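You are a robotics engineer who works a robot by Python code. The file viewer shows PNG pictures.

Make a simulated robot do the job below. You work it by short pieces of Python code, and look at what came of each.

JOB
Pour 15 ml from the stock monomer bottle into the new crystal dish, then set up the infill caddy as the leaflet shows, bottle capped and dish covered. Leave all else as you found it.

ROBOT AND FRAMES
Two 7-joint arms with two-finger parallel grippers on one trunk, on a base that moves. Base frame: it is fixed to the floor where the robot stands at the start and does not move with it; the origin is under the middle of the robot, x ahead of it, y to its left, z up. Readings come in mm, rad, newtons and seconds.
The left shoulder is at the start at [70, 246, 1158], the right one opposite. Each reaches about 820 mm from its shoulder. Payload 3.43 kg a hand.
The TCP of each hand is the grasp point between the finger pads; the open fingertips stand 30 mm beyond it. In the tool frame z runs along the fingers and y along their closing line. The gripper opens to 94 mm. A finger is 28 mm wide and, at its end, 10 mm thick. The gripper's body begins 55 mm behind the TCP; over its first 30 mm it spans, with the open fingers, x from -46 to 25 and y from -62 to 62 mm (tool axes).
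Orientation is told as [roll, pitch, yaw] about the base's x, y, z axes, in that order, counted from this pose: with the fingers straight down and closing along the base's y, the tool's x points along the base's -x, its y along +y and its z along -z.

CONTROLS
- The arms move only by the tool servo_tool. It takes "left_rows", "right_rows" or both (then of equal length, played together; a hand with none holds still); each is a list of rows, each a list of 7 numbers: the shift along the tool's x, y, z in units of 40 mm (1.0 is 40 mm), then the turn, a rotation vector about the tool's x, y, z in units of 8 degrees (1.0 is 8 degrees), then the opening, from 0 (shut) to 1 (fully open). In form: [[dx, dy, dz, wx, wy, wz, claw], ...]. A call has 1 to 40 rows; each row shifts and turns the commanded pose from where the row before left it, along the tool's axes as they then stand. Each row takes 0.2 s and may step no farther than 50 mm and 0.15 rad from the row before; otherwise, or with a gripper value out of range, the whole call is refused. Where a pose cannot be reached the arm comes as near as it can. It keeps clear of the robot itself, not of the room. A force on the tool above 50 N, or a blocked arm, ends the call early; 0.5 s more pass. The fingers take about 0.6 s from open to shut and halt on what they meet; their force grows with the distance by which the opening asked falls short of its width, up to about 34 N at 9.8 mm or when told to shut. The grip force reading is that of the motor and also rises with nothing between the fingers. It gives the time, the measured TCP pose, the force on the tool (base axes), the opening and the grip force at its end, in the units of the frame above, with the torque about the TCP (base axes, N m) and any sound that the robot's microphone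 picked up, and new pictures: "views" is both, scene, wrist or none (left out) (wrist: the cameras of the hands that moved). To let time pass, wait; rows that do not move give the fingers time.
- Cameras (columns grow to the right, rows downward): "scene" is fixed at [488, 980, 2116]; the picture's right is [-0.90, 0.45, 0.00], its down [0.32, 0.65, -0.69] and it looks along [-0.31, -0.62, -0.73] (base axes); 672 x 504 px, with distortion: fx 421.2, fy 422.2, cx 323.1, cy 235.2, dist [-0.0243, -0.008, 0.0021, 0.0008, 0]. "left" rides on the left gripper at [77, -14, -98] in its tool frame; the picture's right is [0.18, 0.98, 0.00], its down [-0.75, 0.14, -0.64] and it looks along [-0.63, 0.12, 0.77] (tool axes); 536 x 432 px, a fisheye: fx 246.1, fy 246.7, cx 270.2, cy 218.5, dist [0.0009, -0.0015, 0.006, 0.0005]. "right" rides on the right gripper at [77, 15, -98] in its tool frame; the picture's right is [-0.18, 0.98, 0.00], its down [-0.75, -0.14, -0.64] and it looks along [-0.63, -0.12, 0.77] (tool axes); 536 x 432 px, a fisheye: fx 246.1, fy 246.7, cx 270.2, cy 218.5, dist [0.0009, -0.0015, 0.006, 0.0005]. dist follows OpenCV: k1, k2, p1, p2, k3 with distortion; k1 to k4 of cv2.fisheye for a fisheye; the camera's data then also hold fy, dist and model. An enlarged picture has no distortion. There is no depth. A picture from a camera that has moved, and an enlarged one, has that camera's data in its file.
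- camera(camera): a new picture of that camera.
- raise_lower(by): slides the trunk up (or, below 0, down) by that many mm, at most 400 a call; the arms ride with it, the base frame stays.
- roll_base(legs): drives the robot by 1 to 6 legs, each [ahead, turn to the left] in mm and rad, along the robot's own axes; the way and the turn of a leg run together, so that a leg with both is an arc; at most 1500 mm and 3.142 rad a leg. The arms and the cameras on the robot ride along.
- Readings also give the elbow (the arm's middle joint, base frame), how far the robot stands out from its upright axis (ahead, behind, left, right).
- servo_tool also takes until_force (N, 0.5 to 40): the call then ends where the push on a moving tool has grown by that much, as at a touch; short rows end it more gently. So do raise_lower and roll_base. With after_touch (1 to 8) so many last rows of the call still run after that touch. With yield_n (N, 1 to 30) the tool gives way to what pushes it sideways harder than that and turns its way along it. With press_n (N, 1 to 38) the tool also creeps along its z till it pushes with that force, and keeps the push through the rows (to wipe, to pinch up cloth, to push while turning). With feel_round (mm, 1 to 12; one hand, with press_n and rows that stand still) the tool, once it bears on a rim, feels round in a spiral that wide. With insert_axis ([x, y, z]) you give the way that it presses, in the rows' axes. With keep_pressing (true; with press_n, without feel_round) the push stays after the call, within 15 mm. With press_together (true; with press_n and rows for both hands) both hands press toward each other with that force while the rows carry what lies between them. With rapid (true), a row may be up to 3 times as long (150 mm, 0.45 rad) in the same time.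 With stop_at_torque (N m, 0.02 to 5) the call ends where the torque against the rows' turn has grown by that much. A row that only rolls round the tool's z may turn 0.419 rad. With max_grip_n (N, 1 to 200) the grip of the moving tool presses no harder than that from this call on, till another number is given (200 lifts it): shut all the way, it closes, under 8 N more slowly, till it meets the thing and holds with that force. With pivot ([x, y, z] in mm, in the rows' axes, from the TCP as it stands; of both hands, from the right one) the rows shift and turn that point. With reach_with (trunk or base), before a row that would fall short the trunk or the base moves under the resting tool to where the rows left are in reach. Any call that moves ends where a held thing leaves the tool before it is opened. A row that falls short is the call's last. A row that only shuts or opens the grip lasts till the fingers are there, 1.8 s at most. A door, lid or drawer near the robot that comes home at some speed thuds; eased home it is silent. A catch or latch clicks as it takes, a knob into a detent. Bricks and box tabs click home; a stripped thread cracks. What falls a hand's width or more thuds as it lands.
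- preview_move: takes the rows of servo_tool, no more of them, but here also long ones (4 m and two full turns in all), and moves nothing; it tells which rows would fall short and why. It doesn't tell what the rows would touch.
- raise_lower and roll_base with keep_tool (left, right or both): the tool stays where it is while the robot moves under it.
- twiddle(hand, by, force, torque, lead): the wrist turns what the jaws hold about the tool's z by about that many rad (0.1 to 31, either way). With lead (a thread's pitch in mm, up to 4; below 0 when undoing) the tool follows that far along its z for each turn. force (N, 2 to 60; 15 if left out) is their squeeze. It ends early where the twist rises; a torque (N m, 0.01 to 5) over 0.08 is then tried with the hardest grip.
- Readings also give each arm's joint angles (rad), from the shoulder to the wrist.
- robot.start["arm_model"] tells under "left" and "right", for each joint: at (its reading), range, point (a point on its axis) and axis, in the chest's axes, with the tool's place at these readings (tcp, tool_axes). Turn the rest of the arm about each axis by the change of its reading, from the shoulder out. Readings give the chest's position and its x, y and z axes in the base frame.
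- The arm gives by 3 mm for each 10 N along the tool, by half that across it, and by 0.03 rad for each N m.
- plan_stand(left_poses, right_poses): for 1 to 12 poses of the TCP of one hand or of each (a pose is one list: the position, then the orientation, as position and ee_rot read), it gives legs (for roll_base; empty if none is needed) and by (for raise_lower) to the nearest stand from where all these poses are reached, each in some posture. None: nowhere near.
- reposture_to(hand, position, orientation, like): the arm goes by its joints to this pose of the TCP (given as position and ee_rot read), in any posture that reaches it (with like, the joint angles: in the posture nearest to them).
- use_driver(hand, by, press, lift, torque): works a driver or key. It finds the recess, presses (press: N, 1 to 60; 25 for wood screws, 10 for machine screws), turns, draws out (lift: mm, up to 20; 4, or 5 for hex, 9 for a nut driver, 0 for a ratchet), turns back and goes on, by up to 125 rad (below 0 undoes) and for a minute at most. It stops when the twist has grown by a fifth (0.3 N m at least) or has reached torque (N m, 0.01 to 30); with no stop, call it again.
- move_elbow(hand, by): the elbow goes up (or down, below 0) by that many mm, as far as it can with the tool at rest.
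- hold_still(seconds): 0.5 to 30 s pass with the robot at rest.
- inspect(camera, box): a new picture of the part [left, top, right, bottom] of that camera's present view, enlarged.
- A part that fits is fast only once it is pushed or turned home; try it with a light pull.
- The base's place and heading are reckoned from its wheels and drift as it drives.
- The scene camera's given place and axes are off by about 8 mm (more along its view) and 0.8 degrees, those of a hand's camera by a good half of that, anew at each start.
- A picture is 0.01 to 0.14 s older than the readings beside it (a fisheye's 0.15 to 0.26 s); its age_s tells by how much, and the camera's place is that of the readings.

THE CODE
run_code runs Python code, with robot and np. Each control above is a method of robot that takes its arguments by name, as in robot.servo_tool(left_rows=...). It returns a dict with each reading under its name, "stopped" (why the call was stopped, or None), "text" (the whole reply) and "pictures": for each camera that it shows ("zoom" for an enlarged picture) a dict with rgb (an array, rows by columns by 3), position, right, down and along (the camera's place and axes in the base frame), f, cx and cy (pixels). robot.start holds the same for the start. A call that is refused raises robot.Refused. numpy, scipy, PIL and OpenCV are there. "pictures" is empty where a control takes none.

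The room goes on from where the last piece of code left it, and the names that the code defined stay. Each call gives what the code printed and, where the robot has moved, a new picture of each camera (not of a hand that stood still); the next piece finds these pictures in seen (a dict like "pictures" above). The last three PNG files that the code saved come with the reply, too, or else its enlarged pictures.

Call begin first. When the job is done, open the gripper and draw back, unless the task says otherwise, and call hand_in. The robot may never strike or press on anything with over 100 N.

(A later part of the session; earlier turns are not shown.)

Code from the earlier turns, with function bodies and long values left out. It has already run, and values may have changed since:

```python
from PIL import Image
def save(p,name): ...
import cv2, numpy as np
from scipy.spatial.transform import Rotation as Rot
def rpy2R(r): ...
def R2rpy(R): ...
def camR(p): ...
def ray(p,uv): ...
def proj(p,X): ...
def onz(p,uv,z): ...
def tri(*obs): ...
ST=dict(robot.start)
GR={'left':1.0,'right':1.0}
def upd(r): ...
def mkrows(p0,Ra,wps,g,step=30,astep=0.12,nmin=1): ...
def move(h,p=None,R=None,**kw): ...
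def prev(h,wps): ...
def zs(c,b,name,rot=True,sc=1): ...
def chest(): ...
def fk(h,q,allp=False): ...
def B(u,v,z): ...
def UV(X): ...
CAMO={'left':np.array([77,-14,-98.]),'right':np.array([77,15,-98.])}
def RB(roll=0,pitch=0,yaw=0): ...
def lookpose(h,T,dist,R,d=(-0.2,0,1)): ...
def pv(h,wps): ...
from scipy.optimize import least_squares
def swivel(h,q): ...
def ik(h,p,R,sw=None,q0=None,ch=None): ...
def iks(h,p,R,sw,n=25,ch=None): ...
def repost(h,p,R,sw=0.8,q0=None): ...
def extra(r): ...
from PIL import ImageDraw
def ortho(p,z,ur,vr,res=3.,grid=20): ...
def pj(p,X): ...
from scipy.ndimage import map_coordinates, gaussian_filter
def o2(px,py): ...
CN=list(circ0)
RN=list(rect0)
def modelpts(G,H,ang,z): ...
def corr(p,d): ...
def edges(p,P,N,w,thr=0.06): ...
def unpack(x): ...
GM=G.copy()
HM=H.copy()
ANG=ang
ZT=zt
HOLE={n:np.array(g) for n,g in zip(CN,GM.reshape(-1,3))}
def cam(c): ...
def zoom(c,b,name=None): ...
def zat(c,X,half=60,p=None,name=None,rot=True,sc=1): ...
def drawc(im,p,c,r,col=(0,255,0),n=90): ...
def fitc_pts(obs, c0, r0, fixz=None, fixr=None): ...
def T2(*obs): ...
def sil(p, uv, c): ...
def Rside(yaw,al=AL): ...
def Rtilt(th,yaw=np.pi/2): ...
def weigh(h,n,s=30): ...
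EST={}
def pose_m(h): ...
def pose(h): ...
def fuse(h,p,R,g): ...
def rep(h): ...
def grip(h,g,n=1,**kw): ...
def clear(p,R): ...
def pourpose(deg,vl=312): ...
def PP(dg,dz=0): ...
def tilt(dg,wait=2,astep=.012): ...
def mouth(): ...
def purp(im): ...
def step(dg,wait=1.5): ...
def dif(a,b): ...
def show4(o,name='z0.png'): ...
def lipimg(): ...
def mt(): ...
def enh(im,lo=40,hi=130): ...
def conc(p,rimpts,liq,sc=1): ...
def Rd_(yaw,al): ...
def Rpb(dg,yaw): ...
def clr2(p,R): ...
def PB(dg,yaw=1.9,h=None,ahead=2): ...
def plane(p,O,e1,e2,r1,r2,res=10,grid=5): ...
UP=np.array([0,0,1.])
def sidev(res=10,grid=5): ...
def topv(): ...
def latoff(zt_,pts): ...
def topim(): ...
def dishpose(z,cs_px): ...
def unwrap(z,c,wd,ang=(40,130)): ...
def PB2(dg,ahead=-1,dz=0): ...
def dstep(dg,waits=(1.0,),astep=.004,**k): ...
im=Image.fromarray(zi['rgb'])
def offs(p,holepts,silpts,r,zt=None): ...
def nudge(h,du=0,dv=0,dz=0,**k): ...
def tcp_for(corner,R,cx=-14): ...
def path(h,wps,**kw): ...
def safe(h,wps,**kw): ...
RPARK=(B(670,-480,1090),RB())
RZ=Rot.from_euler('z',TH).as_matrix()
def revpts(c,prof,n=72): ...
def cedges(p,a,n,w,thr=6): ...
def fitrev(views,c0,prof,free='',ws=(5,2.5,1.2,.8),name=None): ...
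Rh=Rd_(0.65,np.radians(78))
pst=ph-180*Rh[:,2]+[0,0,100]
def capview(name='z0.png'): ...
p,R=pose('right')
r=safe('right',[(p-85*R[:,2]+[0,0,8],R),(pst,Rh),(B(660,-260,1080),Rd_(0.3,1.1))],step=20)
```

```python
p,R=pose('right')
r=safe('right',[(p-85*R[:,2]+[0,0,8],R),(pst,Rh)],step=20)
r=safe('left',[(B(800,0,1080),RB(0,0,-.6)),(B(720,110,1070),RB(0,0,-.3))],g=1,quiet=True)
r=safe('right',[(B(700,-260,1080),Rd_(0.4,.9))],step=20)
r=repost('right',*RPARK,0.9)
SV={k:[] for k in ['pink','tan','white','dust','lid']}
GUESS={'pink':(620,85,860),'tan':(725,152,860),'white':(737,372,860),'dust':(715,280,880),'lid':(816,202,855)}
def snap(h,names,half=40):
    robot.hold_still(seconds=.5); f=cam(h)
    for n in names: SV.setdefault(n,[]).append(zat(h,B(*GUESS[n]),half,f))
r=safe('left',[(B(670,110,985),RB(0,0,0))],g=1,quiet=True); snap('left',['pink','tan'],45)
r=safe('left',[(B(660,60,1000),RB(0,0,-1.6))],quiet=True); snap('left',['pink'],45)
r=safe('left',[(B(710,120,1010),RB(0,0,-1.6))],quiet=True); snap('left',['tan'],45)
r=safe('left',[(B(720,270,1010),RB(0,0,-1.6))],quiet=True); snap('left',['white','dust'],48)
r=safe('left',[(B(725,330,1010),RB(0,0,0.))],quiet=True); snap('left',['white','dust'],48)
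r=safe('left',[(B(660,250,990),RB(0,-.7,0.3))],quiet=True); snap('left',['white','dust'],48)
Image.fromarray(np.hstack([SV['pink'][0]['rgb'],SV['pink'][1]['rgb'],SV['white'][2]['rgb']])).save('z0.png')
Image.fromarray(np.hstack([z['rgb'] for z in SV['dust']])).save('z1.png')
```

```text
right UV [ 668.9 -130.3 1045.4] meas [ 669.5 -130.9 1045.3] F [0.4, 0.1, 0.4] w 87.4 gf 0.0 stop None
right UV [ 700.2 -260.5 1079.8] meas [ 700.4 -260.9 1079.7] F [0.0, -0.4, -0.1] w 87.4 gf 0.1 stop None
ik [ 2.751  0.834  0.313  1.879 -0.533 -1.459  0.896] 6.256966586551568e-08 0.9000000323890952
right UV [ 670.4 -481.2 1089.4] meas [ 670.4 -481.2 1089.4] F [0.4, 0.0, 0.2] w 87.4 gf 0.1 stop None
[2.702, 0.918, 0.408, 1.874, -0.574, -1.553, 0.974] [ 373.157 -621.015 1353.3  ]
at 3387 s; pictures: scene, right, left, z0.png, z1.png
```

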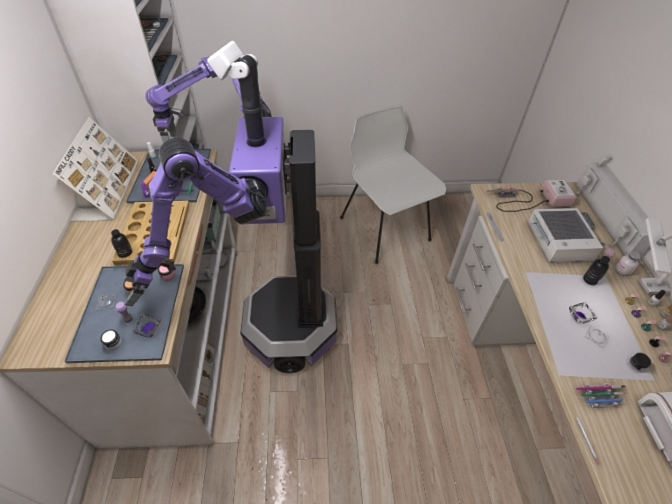

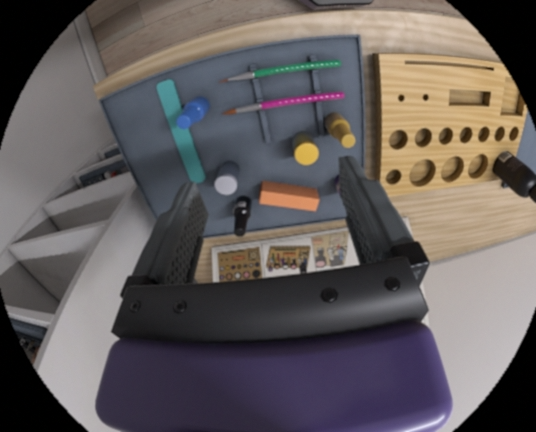

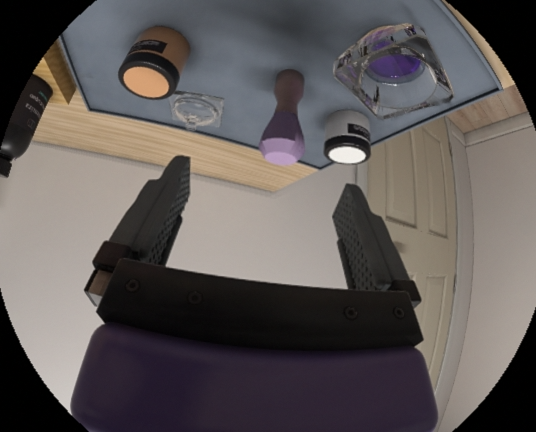

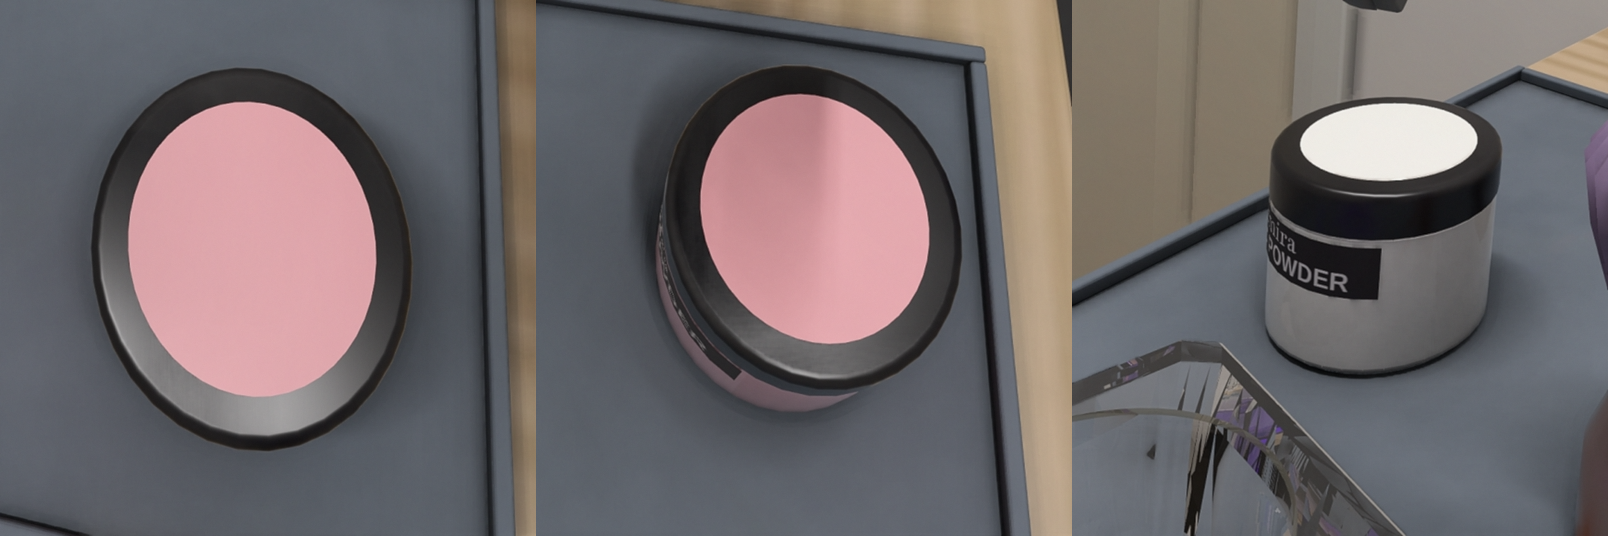

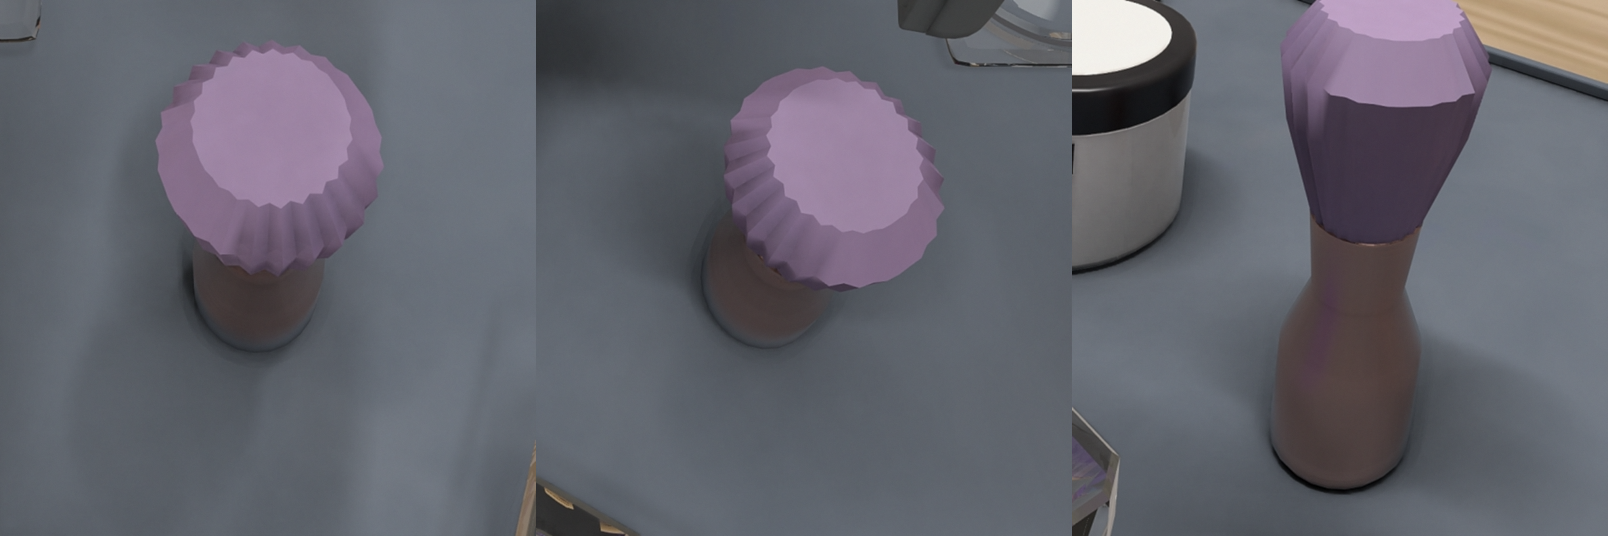

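```python
def blob(p,X,tol=45):
    u,v=np.round(pj(p,X)[0]).astype(int); im=cv2.GaussianBlur(p['rgb'],(0,0),.8).astype(float); c=np.median(im[v-4:v+5,u-4:u+5].reshape(-1,3),0)
    m=(np.linalg.norm(im-c,axis=2)<tol).astype(np.uint8); n,lab=cv2.connectedComponents(m); m=(lab==lab[v,u]).astype(np.uint8)
    cs=max(cv2.findContours(m,cv2.RETR_EXTERNAL,cv2.CHAIN_APPROX_NONE)[0],key=len)[:,0].astype(float)
    Hh,W=m.shape; cs=cs[(cs.min(1)>1)&(cs[:,0]<W-2)&(cs[:,1]<Hh-2)]
    return list(cs[::max(1,len(cs)//24)])
OBJ={}
for n in ['pink','tan','white']:
    g_=GUESS[n]; x,e=fitc_pts([(p,blob(p,B(g_[0],g_[1],880),90)) for p in SV[n]],(g_[0],g_[1],880),20); OBJ[n]=x; print(n,x,round(e,2))
w=SV['white'][2]; print([sil(w,a,OBJ['white']) for a in [(199,150),(430,150),(194,310),(417,295)]])
d0,d1,d2=SV['dust']
x,e=fitc_pts([(d0,[(270,51),(192,130),(272,207),(351,130)]),(d1,[(295,79),(232,150),(315,232),(386,165)])],(715,280,915),12); print('dust top',x,e)
xb,e=fitc_pts([(d0,[(195,290),(220,340),(258,352),(300,338),(322,290)]),(d1,[(168,285),(190,335),(230,348),(275,333)]),(d2,[(200,445),(230,478),(268,489),(310,475),(335,445)])],(715,280,838),13,fixz=838); print('dust base',xb,e)
OBJ['dust']=x
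print([sil(d2,a,x) for a in [(199,420),(342,420),(207,340),(349,340),(240,275),(334,285),(239,220),(349,225),(210,55),(418,65)]])
```

```text
pink [615.327  85.934 876.59   21.763] 0.43
tan [727.078 152.442 883.314  21.024] 0.27
white [739.266 370.217 883.715  20.567] 0.94
[(27.3, 882.7), (-27.4, 881.7), (26.7, 839.9), (-27.4, 840.6)]
dust top [715.219 276.062 925.036  13.15 ] 0.23475584691908172
dust base [714.783 276.978 838.     14.088] 0.38451415650261844
[(14.7, 838.7), (-13.4, 842.4), (14.9, 856.7), (-12.6, 860.2), (10.0, 871.2), (-8.3, 871.3), (11.3, 882.9), (-9.6, 884.5), (20.1, 916.6), (-18.3, 919.4)]
at 3387 s; pictures: none, as the robot has not moved
```

```python
for n in ['pink','tan','white']:
    g_=GUESS[n]; x,e=fitc_pts([(p,blob(p,B(g_[0],g_[1],880),90)) for p in SV[n][:2]],(g_[0],g_[1],880),20,fixz=883.5); OBJ[n]=x; print(n,x,round(e,2))
PM,NM=modelpts(GM,HM,ANG,ZT); OWN=np.array(sum([[n]*24 for n in CN],[])+sum([[n]*40 for n in RN],[]))
C0=B(720,-150,ZT); FILLED={'bottle'}; CAD=np.zeros(4)
def cadT(x,P): return (P-C0)@Rot.from_euler('z',x[3]/1000).as_matrix().T+C0+B(x[0],x[1],x[2])
def loc_caddy(pics,x0=None,ws=(3,1.5,.9,.6)):
    x=(CAD if x0 is None else x0).copy(); keep=~np.isin(OWN,list(FILLED)); P0,N0=PM[keep],NM[keep]
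    for w in ws:
        E=[]
        for p in pics:
            P=cadT(x,P0); dep=(P-p['position'])@p['along']; v=np.where(dep>30)[0]
            uv=pj(p,P[v]); v=v[(uv.min(1)>0)&(uv.max(1)<p['rgb'].shape[0])]
            if len(v)<5: continue
            sc=p['f']/np.median(dep[v]); i,e,n=edges(p,P[v],N0[v],max(2.5,round(w*sc))); E.append((p,v[i],e,n,sc))
        f=lambda x: np.concatenate([((pj(p,cadT(x,P0[i]))-e)*n).sum(1)/sc for p,i,e,n,sc in E]+[(x-CAD)*[.01,.01,.1,.02]])
        s=least_squares(f,x,loss='cauchy',f_scale=max(.12,w/5)); x=s.x
    return x,round(float(np.median(np.abs(s.fun))),2),len(s.fun)
def cadpics(h,f=None,boxes=None):
    boxes=boxes or [[110,10,270,170],[260,10,420,170]]
    return [zoom(h,b) for b in boxes]
def holeat(n,x): return UV(cadT(x,B(HOLE[n][0],HOLE[n][1],ZT)[None])[0])
def pick(h,p,R,gopen,force=15,back=60,**k):
    r=safe(h,[(p+[0,0,back],R)],g=gopen,step=25,quiet=True)
    r=path(h,[(p+[0,0,12],R)],step=12,quiet=True,until_force=4)
    assert not r['stopped']
    r=path(h,[(p,R)],step=3,until_force=4,quiet=True); assert not r['stopped']
    GR[h]=0; pp,RR=pose(h)
    r=upd(robot.servo_tool(**{h+'_rows':[[0,0,0,0,0,0,0]]},max_grip_n=force)); extra(r)
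    r=grip(h,0,2)
Rj=RB(0,0,-1.05)
r=safe('left',[(B(630,110,1010),Rj)],quiet=True)
pick('left',B(*OBJ['pink'][:2],896),Rj,.8)
def disc_in_hand(h,ztop,rad,tol=90,below=None):
    p,R=pose_m(h); f=cam(h); X=p+R@below if below is not None else np.r_[p[:2],ztop]
    z=zat(h,X,50,f); pts=blob(z,X,tol)
    a=fitc_pts([(z,pts)],UV(X),rad,fixz=ztop); b=fitc_pts([(z,pts)],UV(X),rad,fixr=rad)
    print('disc',a[0],round(a[1],2),'| by size',b[0]); return a[0],b[0],z
a,b,z=disc_in_hand('left',883.5,21.05); save(z,'z0.png')
p,R=pose_m('left'); INH=R.T@(B(*a[:3])-p); print(INH)
```

```text
pink [615.297  86.937 883.5    21.12 ] 1.02
tan [726.996 152.439 883.5    21.008] 0.28
white [739.261 370.107 883.5    20.611] 1.31
left UV [615.9  88.1 895.6] meas [616.7  88.9 895.4] F [-0.4, 0.2, 0.0] w 53.9 gf 12.6 stop None
disc [618.469  87.381 883.5    20.967] 0.06 | by size [618.669  87.129 883.081  21.05 ]
[-2.231  0.843 11.893]
at 3397 s; pictures: scene, left, z0.png
```

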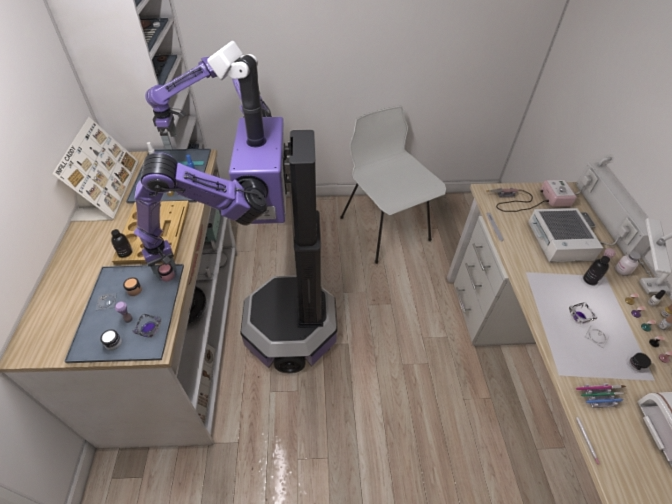

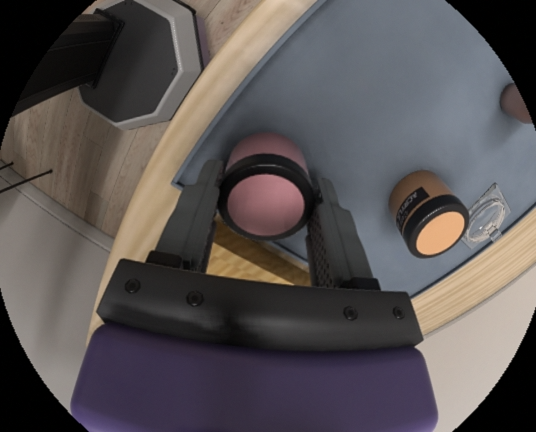

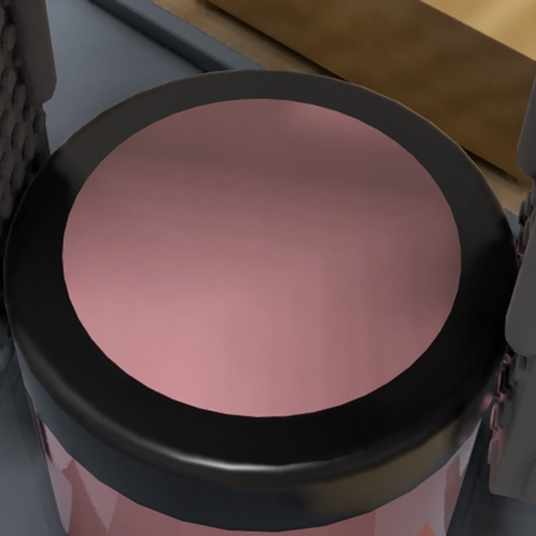

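```python
def hover_pose(n,R,inh,hgt,clear=4):
    hc=holeat(n,CAD); return B(hc[0],hc[1],hc[2]+clear+hgt)-R@inh
def measure(h,n,inh,rad,tol=90,boxes=None,name='z0.png'):
    global CAD
    robot.hold_still(seconds=.6); p,R=pose_m(h)
    r=upd(robot.hold_still(seconds=.5)); p,R=pose_m(h)
    X=p+R@inh; a,b,z=disc_in_hand(h,X[2],rad,tol,inh)
    pics=cadpics(h,boxes=boxes); x,e,k=loc_caddy(pics); hc=holeat(n,x); off=a[:2]-hc[:2]
    print('caddy',x,e,k,'offset',off,'top above caddy',a[2]-hc[2])
    ims=[]
    for pc in pics:
        im=Image.fromarray(pc['rgb']); d=ImageDraw.Draw(im); P=cadT(x,PM[~np.isin(OWN,list(FILLED))]); P=P[(P-pc['position'])@pc['along']>30]
        for u,v in pj(pc,P): d.ellipse([u-1,v-1,u+1,v+1],fill=(0,255,0))
        ims.append(np.array(im.resize((400,400))))
    Image.fromarray(np.hstack(ims)).save(name)
    return off,x
p,R=pose('left'); r=path('left',[(p+[0,0,65],R)],step=12,quiet=True)
ph_=hover_pose('pink',Rj,INH,47.5)
r=safe('left',[(B(680,-110,960),Rj),(ph_+[0,0,25],Rj),(ph_,Rj)],step=15)
off,x=measure('left','pink',INH,21.0)
```

```text
left UV [806.9 -97.  922.2] meas [807.1 -97.2 922.3] F [0.4, 0.4, -0.4] w 53.9 gf 13.2 stop None
disc [807.989 -95.722 910.623  21.079] 0.06 | by size [807.792 -95.476 911.024  21.   ]
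caddy [ 2.138  1.481 -1.448 -0.983] 0.11 155 offset [-2.777  1.105] top above caddy 53.43172957014269
at 3405 s; pictures: scene, left, z0.png
```

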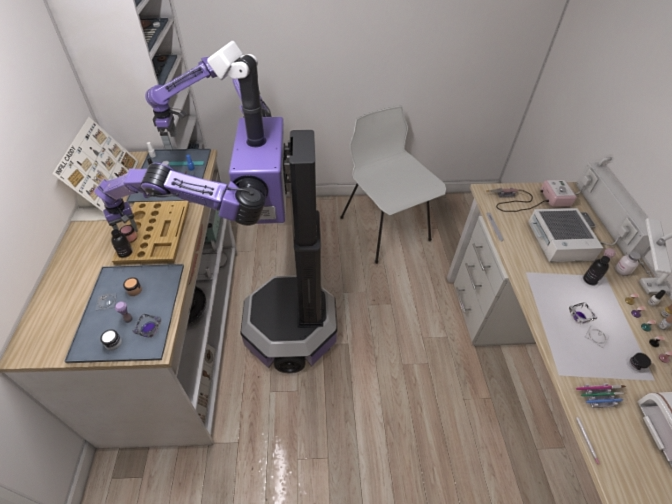

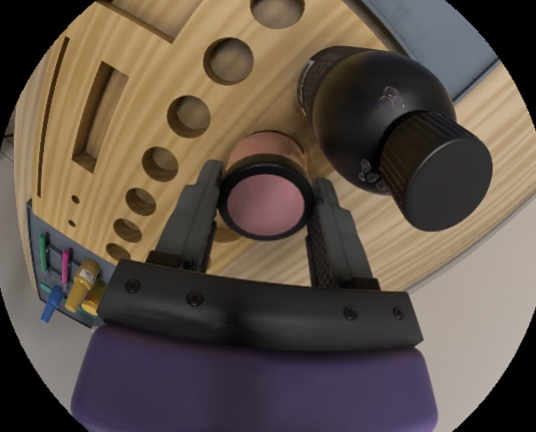

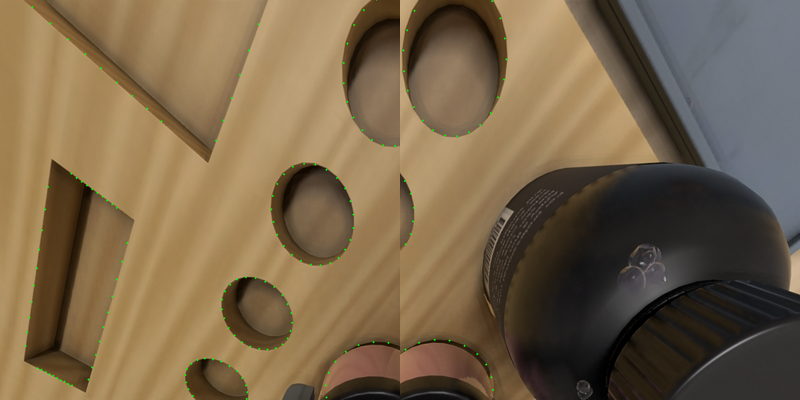

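```python
def align(h,n,inh,rad,tries=3,**k):
    for i in range(tries):
        off,x=measure(h,n,inh,rad,**k)
        if np.linalg.norm(off)<.45: break
        assert np.linalg.norm(off)<6
        if i<tries-1 or np.linalg.norm(off)>.8: nudge(h,-off[0],-off[1],0)
    return off
def lower(h,dz,force=4):
    z0=pose(h)[0][2]; r=nudge(h,0,0,-dz,step=1.5,until_force=force); m=robot.hold_still(seconds=.5)
    print('went down',round(z0-pose(h)[0][2],1),'z',pose(h)[0][2].round(1),'stopped',bool(r['stopped']),'F',m[h+'_mean force'],'M',m[h+'_moment']); return z0-pose(h)[0][2]
_extra=extra
def extra(r):
    keys=('time','left_','right_','trunk','robot x','stands','chest','left joints allow','right joints allow','stopped in row')
    for l in r['text'].split('\n'):
        if l and not l.startswith(keys): print('  >>',l)
def rep(h):
    p,R=pose(h)
    print(h,'UV',UV(p).round(1),'F',ST[h+'_wrist_force'],'w',ST[h+'_grip_width'],'gf',ST[h+'_gripper_force'],('STOP '+ST['stopped'][:70]) if ST.get('stopped') else '')
nudge('left',-off[0],-off[1],-1.5)
off=align('left','pink',INH,21.0)
d=lower('left',30)
```

```text
disc [810.226 -98.477 908.325  21.102] 0.04 | by size [809.975 -98.161 908.843  21.   ]
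caddy [ 1.088  0.793 -1.148 -2.723] 0.14 150 offset [ 0.419 -0.809] top above caddy 50.83430592912737
disc [810.242 -98.466 908.325  21.09 ] 0.04 | by size [810.021 -98.189 908.779  21.   ]
caddy [ 1.027  0.64  -1.328 -3.779] 0.14 150 offset [ 0.442 -0.551] top above caddy 51.014126473848364
disc [809.796 -96.775 908.225  21.284] 0.05 | by size [809.093 -95.897 909.661  21.   ]
caddy [ 0.999  1.689 -1.218 -1.076] 0.15 154 offset [ 0.164 -0.147] top above caddy 50.80346569440076
went down 25.6 z 895.1 stopped True F [0.21, 0.22, 0.49] M [0.01, 0.0, -0.02]
at 3415 s; pictures: scene, left, z0.png
```

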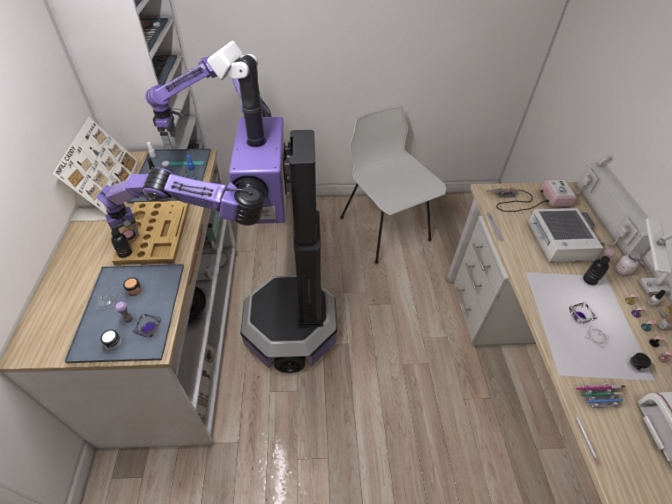

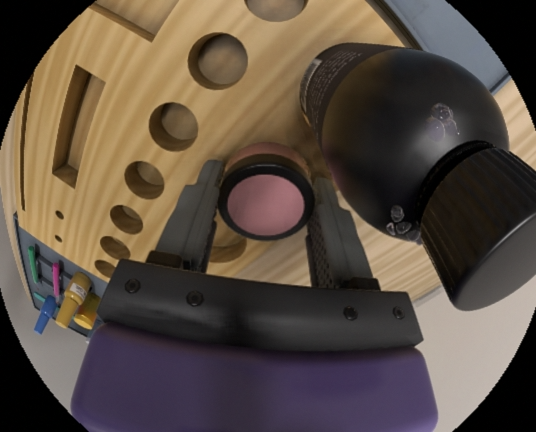

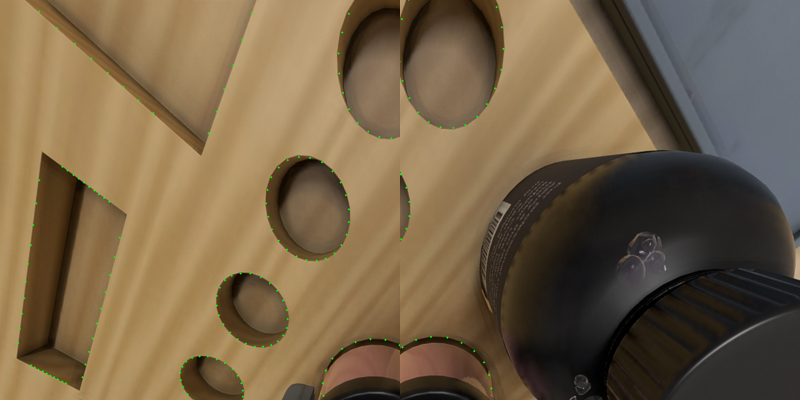

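```python
def release(h,w,up=70,along=0):
    g=min(1,w/94); r=grip(h,g,3); p,R=pose(h)
    wps=([(p-along*R[:,2],R)] if along else []); q_=wps[-1][0] if wps else p
    return path(h,wps+[(q_+[0,0,up],R)],step=12,quiet=True)
release('left',63,75); FILLED.add('pink'); CAD=np.array([1.2,1.2,-1.0,-1.5])
Rj2=RB(0,-0.45,-1.05)
def tcp_at(X,R,tz=20,tx=0): return np.array(X)-R@np.array([tx,0,tz])
r=safe('left',[(B(740,-110,1040),Rj),(B(680,100,1050),Rj),(B(725,360,1010),Rj)],step=28,g=.8,quiet=True)
robot.hold_still(seconds=.5); z=zat('left',B(738,371,883),40); x,e=fitc_pts([(z,blob(z,B(738,371,883.5),60))],(738,371,883),21,fixz=883.5); print(x,e); OBJ['white']=x
pw=tcp_at(B(x[0],x[1],873.5),Rj2,20,4); print(UV(pw),'lowest',(pw+Rj2@[14,0,32])[2])
print(pv('left',[(pw,Rj2)]))
c_,Rc_c=chest(); print(ik('left',tcp_at(B(810,-166,873),Rj2),Rj2,None), ST['chest position'])
```

```text
left UV [808.8 -97.6 895. ] F [-0.3, 0.2, 0.4] w 63.4 gf 0.0 
[738.934 371.346 883.5    20.934] 0.0306641064614136
[736.398 375.768 893.249] lowest 858.3449794306556
every row is in reach
(array([ 1.895, -0.063,  0.502,  1.196, -0.114, -0.52 , -0.56 ]), 0.0005547605526323406) [117.2, -220.2, 1199.8]
at 3423 s; pictures: scene, left, 841_zoom.png
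```

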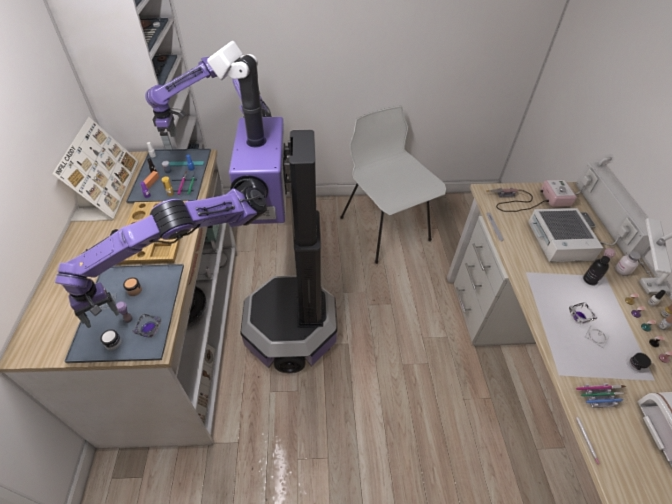

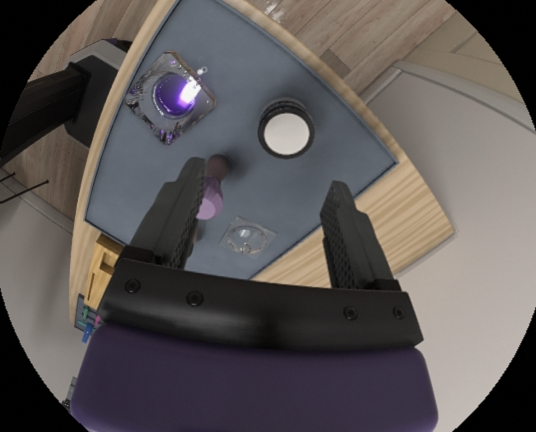

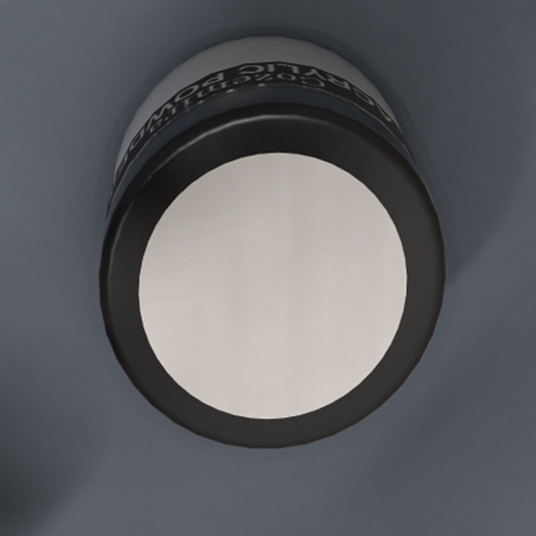

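```python
def pick_jar(n,R,X,tol=60):
    pw=tcp_at(B(X[0],X[1],877),R,20,3); pw[2]+=861.8-(pw+R@[14,0,32])[2]
    pick('left',pw,R,.8)
    p,Rm=pose_m('left'); a,b,z=disc_in_hand('left',883.5,21.0,tol,Rm.T@(B(X[0],X[1],883.5)-p))
    a2=(a[:3]+b[:3])/2; inh=Rm.T@(B(*a2)-p); print('in hand',inh); return inh
INH=pick_jar('white',Rj2,OBJ['white'])
p,R=pose('left'); r=path('left',[(p+[0,0,110],R)],step=14,quiet=True)
ph_=hover_pose('white',Rj2,INH,47.5,3.5)
r=safe('left',[(B(680,150,1030),Rj2),(B(690,-120,1020),Rj2),(B(740,-170,975),Rj2),(ph_+[0,0,30],Rj2),(ph_,Rj2)],step=20)
off=align('left','white',INH,21.0,tol=60,boxes=[[110,40,270,200],[220,10,380,170]])
```

```text
left UV [735.8 376.8 896.6] F [-0.2, 0.6, 1.0] w 53.8 gf 12.6 
disc [742.085 365.602 883.5    17.765] 1.08 | by size [754.833 347.522 872.317  21.   ]
in hand [-13.944   1.166  26.464]
left UV [ 798.1 -145.8  926.8] F [-0.4, 0.8, -1.3] w 53.8 gf 12.6 
disc [ 810.15  -168.279  909.439   14.431] 2.08 | by size [ 839.115 -211.43   884.339   21.   ]
caddy [ 0.997  0.419 -1.675 -2.033] 0.08 184 offset [-0.188 -1.793] top above caddy 52.475073333854766
disc [ 812.881 -169.527  908.539   13.757] 2.18 | by size [ 846.617 -220.285  879.613   21.   ]
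caddy [ 3.136 -0.601 -1.669 -0.549] 0.08 187 offset [ 0.378 -2.153] top above caddy 51.568604490698704
disc [ 811.69  -168.977  908.835   14.45 ] 2.05 | by size [ 842.766 -213.562  882.916   21.   ]
caddy [ 2.236 -0.742 -1.613 -0.565] 0.08 200 offset [ 0.088 -1.46 ] top above caddy 51.80900843674874
at 3445 s; pictures: scene, left, z0.png
```

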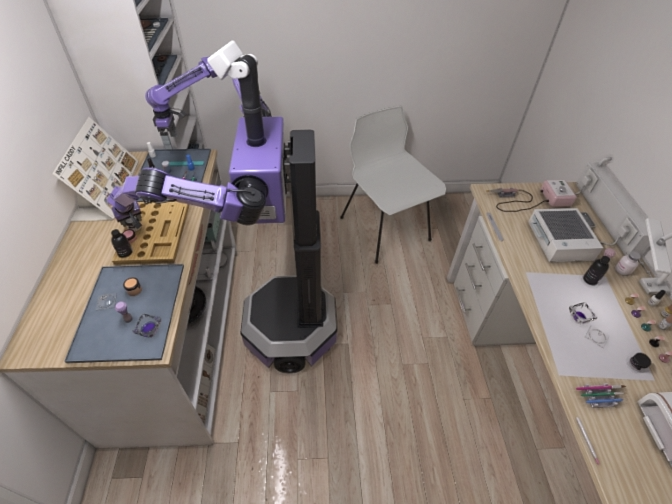

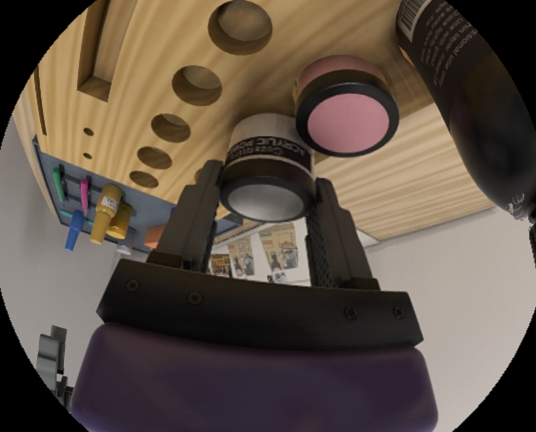

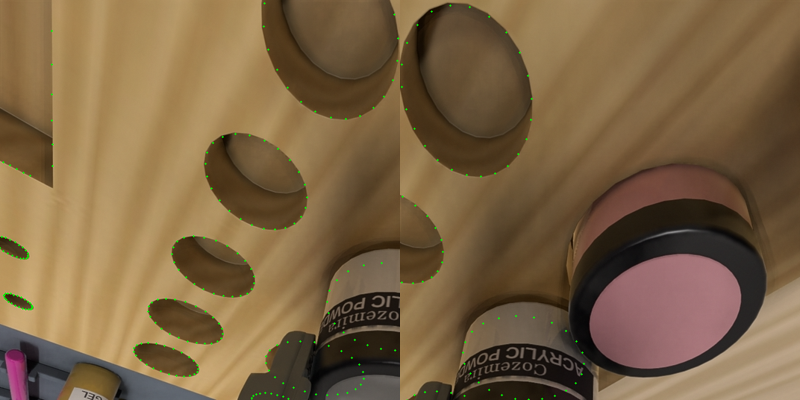

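```python
print(UV(pose('left')[0]),robot.hold_still(seconds=1)['left_mean force'])
nudge('left',6,-15,2)
def fitdisc(z,c0,rad,ws=(5,2.5,1.2,.7),fix='z'):
    # edge fit of a bright disc on a dark lid
    x=np.array([c0[0],c0[1],c0[2],rad]); t=np.linspace(0,2*np.pi,48,endpoint=False); Nn=np.c_[np.cos(t),np.sin(t),0*t]@RZ.T
    P=lambda x: B(*x[:3])+x[3]*Nn
    g=np.log(gaussian_filter(z['rgb'].astype(float).mean(2),1)+8); sc=z['f']/((B(*x[:3])-z['position'])@z['along'])
    for w in ws:
        a=pj(z,P(x)); tt=np.roll(a,-1,0)-np.roll(a,1,0); n=np.c_[tt[:,1],-tt[:,0]]; n/=np.linalg.norm(n,axis=1)[:,None]; n*=np.sign(((a-a.mean(0))*n).sum(1))[:,None]
        s=np.arange(-max(3,w*sc),max(3,w*sc),.5); S=a[:,None]+s[None,:,None]*n[:,None]
        I=map_coordinates(g,[S[...,1],S[...,0]],order=1,mode='nearest'); Dm=I[:,:-4]-I[:,4:]; i=Dm.argmax(1); ok=Dm.max(1)>.08; e=a+n*s[i+2][:,None]
        f=lambda y: np.r_[((pj(z,P(y))-e)*n).sum(1)[ok]/sc,(y[2]-c0[2])*(100 if fix=='z' else .01),(y[3]-rad)*(100 if fix=='r' else .3 if w>2 else .01)]
        r_=least_squares(f,x,loss='cauchy',f_scale=max(.1,w/5)); x=r_.x
    return x,float(np.median(np.abs(r_.fun))),int(ok.sum())
def disc_in_hand(h,ztop,rad,tol=None,below=None):
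    p,R=pose_m(h); f=cam(h); X=p+R@below; z=zat(h,X,50,f); c=UV(X); c[2]=ztop
    a=fitdisc(z,c,rad); b=fitdisc(z,a[0][:3],rad,(1.2,.7),'r')
    print('disc',a[0],round(a[1],2),a[2],'| by size',b[0]); assert a[1]<.15 and abs(a[0][3]-rad)<.6; return a[0],b[0],z
INH=Rj2.T@(B(738.9,371.3,883.5)-B(735.8,376.8,896.6)); print(INH)
upd(robot.hold_still(seconds=.6)); p,R=pose_m('left'); a,b,z=disc_in_hand('left',(p+R@INH)[2],21.0,None,INH)
im=Image.fromarray(z['rgb']); drawc(im,z,a[:3],a[3]); im.save('z0.png')
```

```text
[ 797.634 -143.455  926.6  ] [-2.05, -3.97, 0.72]
[ 0.013 -0.048 14.542]
disc [ 810.771 -164.397  913.906   21.806] 0.2 48 | by size [ 807.921 -160.561  916.384   21.   ]
Traceback (most recent call last):
  File "code109", line 21, in <module>
    upd(robot.hold_still(seconds=.6)); p,R=pose_m('left'); a,b,z=disc_in_hand('left',(p+R@INH)[2],21.0,None,INH)
                                                                 ~~~~~~~~~~~~^^^^^^^^^^^^^^^^^^^^^^^^^^^^^^^^^^^
  File "code109", line 19, in disc_in_hand
    print('disc',a[0],round(a[1],2),a[2],'| by size',b[0]); assert a[1]<.15 and abs(a[0][3]-rad)<.6; return a[0],b[0],z
                                                                   ^^^^^^^^^^^^^^^^^^^^^^^^^^^^^^^^
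AssertionError
at 3448 s; pictures: scene, left, 881_zoom.png
```

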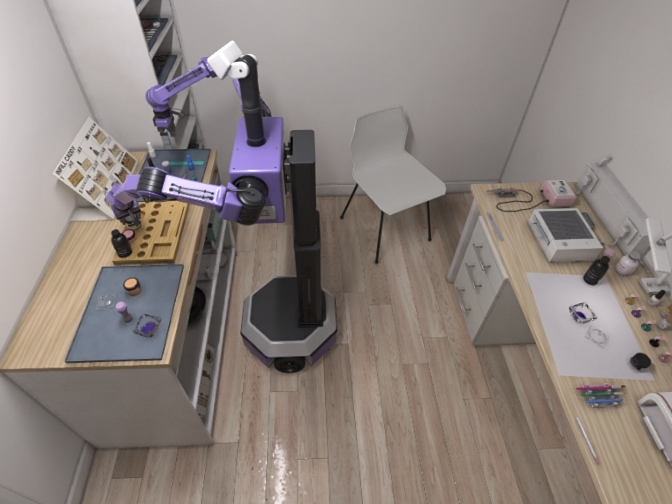

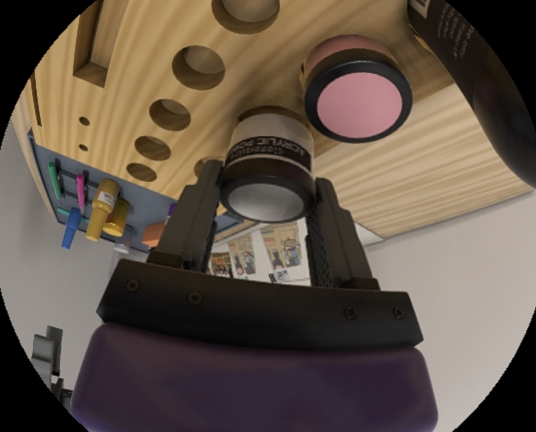

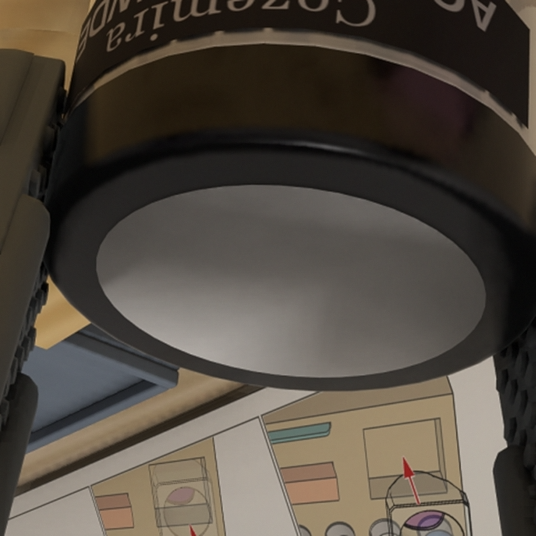

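```python
def fitdisc5(z,X0,n0,rad,ws=(4,2,1,.6),sgn=1):
    t=np.linspace(0,2*np.pi,48,endpoint=False); n0=np.array(n0,float); e1=np.cross(n0,[1,0,0.]); e1/=np.linalg.norm(e1); e2=np.cross(n0,e1)
    C=np.cos(t)[:,None]*e1+np.sin(t)[:,None]*e2
    rot=lambda y: Rot.from_rotvec((y[3]*e1+y[4]*e2)/rad).as_matrix()
    P=lambda y: X0+y[:3]+rad*C@rot(y).T
    g=np.log(gaussian_filter(z['rgb'].astype(float).mean(2),1)+8); sc=z['f']/((X0-z['position'])@z['along']); x=np.zeros(5)
    for w in ws:
        a=pj(z,P(x)); tt=np.roll(a,-1,0)-np.roll(a,1,0); n=np.c_[tt[:,1],-tt[:,0]]; n/=np.linalg.norm(n,axis=1)[:,None]; n*=np.sign(((a-a.mean(0))*n).sum(1))[:,None]
        s=np.arange(-max(3,w*sc),max(3,w*sc),.25); S=a[:,None]+s[None,:,None]*n[:,None]
        I=map_coordinates(g,[S[...,1],S[...,0]],order=1,mode='nearest'); Dm=sgn*(I[:,:-6]-I[:,6:]); i=Dm.argmax(1); ok=Dm.max(1)>.05; e=a+n*s[i+3][:,None]
        r_=least_squares(lambda y: np.r_[((pj(z,P(y))-e)*n).sum(1)[ok]/sc,.02*y],x,loss='cauchy',f_scale=max(.1,w/5)); x=r_.x
    return X0+x[:3],rot(x)@n0,float(np.median(np.abs(r_.fun)))
def jar_now(h,inh,nin,rad=21.0):
    upd(robot.hold_still(seconds=.6)); p,R=pose_m(h); z=zat(h,p+R@inh,50)
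    X,n,e=fitdisc5(z,p+R@inh,R@nin,rad); print('top',UV(X),'axis',UV(n),'res',round(e,3),'in hand',R.T@(X-p)); return X,n,R.T@(X-p),R.T@n
X,n,INH,NIN=jar_now('left',INH,Rj2.T@UP)
```

```text
top [ 808.842 -161.746  915.554] axis [-0.017  0.015  1.   ] res 0.007 in hand [-1.425  1.837 13.415]
at 3449 s; pictures: scene, 885_zoom.png
```

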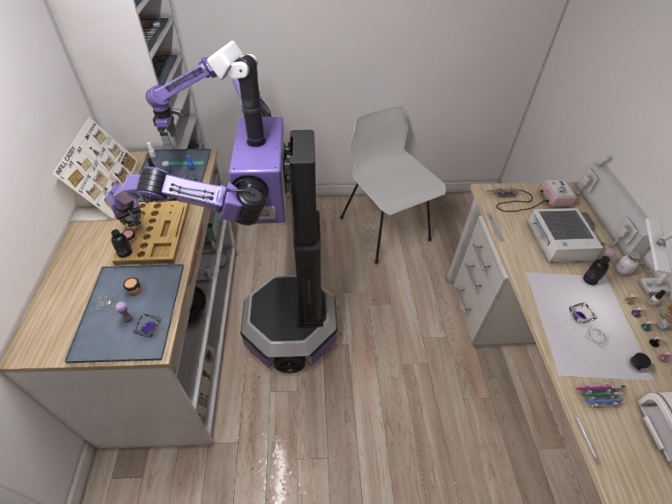

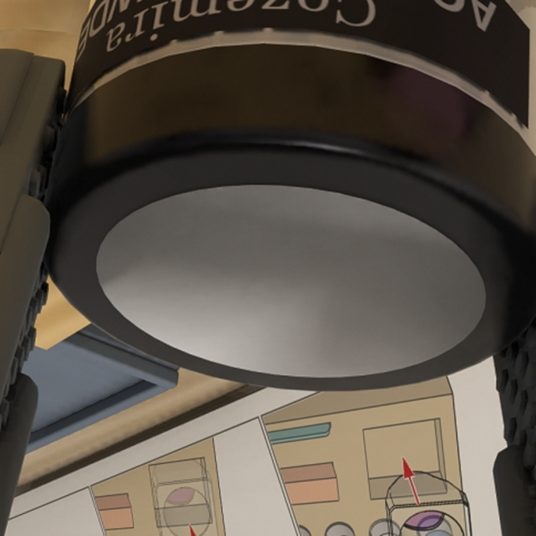

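```python
def levelR(R,nin):
    n=R@nin; ax=np.cross(n,UP); return Rot.from_rotvec(ax*np.arcsin(min(1,np.linalg.norm(ax)))/max(np.linalg.norm(ax),1e-9)).as_matrix()@R
def overlay(pics,x,name='z0.png'):
    ims=[]
    for pc in pics:
        im=Image.fromarray(pc['rgb']); d=ImageDraw.Draw(im); P=cadT(x,PM[~np.isin(OWN,list(FILLED))]); P=P[(P-pc['position'])@pc['along']>30]
        for u,v in pj(pc,P): d.ellipse([u-1,v-1,u+1,v+1],fill=(0,255,0))
        ims.append(np.array(im.resize((330,330))))
    Image.fromarray(np.hstack(ims)).save(name)
def align2(h,n,inh,nin,hgt,boxes=None,tries=4,tol=.55,clear=3):
    # inh: top centre in the tool frame, nin: its axis
    for i in range(tries):
        upd(robot.hold_still(seconds=.6)); p,R=pose_m(h)
        pics=cadpics(h,boxes=boxes); x,e,k=loc_caddy(pics); hc=holeat(n,x)
        base=UV(p+R@(inh-hgt*nin)); off=base-hc; print('caddy',x,e,k,'base-hole',off)
        assert e<.25 and k>40 and np.linalg.norm(off[:2])<7
        if np.linalg.norm(off[:2])<tol and off[2]<clear+1.5: break
        if i<tries-1: nudge(h,-off[0],-off[1],clear-off[2])
    overlay(pics,x); return off,x
Rk=levelR(pose('left')[1],NIN)
r=path('left',[(hover_pose('white',Rk,INH,47.5,5),Rk)],step=3,quiet=True)
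BX=[[110,40,270,200],[160,0,320,130]]
off,x=align2('left','white',INH,NIN,47.5,BX)
if np.linalg.norm(off[:2])<.9: d=lower('left',30)
```

```text
caddy [ 1.645 -1.036 -1.565 -2.917] 0.1 182 base-hole [-0.309  4.716  5.256]
caddy [ 1.917  1.523 -2.193 -0.946] 0.12 173 base-hole [-0.302 -2.872  3.392]
caddy [ 1.325  0.044 -0.831 -2.999] 0.1 173 base-hole [0.707 1.371 1.73 ]
caddy [ 1.968  0.956 -2.381 -1.709] 0.09 177 base-hole [-0.453 -0.754  3.98 ]
went down 23.6 z 896.6 stopped True F [0.32, 0.19, 1.03] M [0.03, -0.03, 0.02]
at 3459 s; pictures: scene, left, z0.png
```

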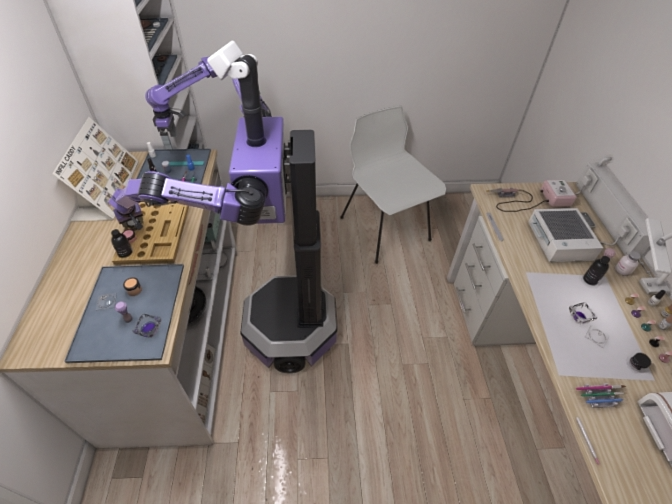

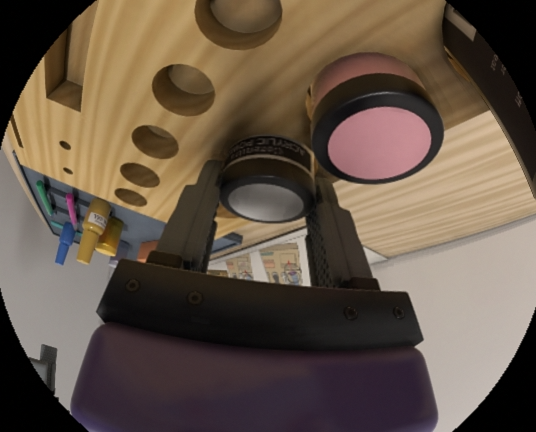

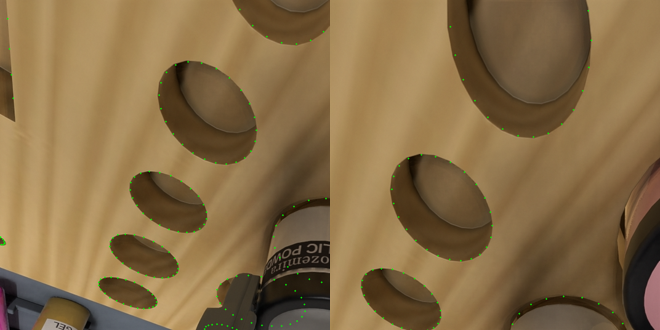

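```python
def align2(h,n,inh,nin,hgt,boxes=None,tries=5,tol=.6,clear=3,gain=.7):
    for i in range(tries):
        upd(robot.hold_still(seconds=.6)); p,R=pose_m(h)
        pics=cadpics(h,boxes=boxes); x,e,k=loc_caddy(pics); hc=holeat(n,x)
        base=UV(p+R@(inh-hgt*nin)); off=base-hc; print('caddy',x.round(1),e,k,'base-hole',off.round(2))
        assert e<.25 and k>40 and np.linalg.norm(off[:2])<7
        if np.linalg.norm(off[:2])<tol and off[2]<clear+2.5: break
        if i<tries-1: nudge(h,-gain*off[0],-gain*off[1],gain*(clear-off[2]) if abs(clear-off[2])>1.2 else 0)
    overlay(pics,x); return off,x
release('left',63,100); FILLED.add('white'); CAD=np.array([1.5,0.5,-1.5,-1.8])
Rj3=RB(0,-0.6,-1.0)
r=safe('left',[(B(740,-150,1040),Rj2),(B(680,60,1040),Rj2),(B(715,170,1000),Rj3)],step=28,g=.8,quiet=True)
def pick_jar(R,X):
    pw=tcp_at(B(X[0],X[1],877),R,20,3); pw[2]+=861.8-(pw+R@[14,0,32])[2]; print(UV(pw),'cam',UV(pw+R@CAMO['left']))
    pick('left',pw,R,.8,force=18)
    p,Rm=pose_m('left'); return jar_now('left',Rm.T@(B(X[0],X[1],883.5)-p),Rm.T@UP)
X,n,INH,NIN=pick_jar(Rj3,OBJ['tan'])
```

```text
left UV [ 806.7 -161.   896.5] F [0.1, 0.0, 0.0] w 62.9 gf 0.1 
[722.232 159.858 896.116] cam [646.217 252.333 933.521]
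left UV [722.4 159.2 895.9] F [0.4, 0.2, 1.1] w 53.9 gf 15.7 
top [727.47  150.665 883.342] axis [-0.002  0.002  1.   ] res 0.012 in hand [-0.957 -0.232 15.219]
at 3474 s; pictures: scene, left, 918_zoom.png
```

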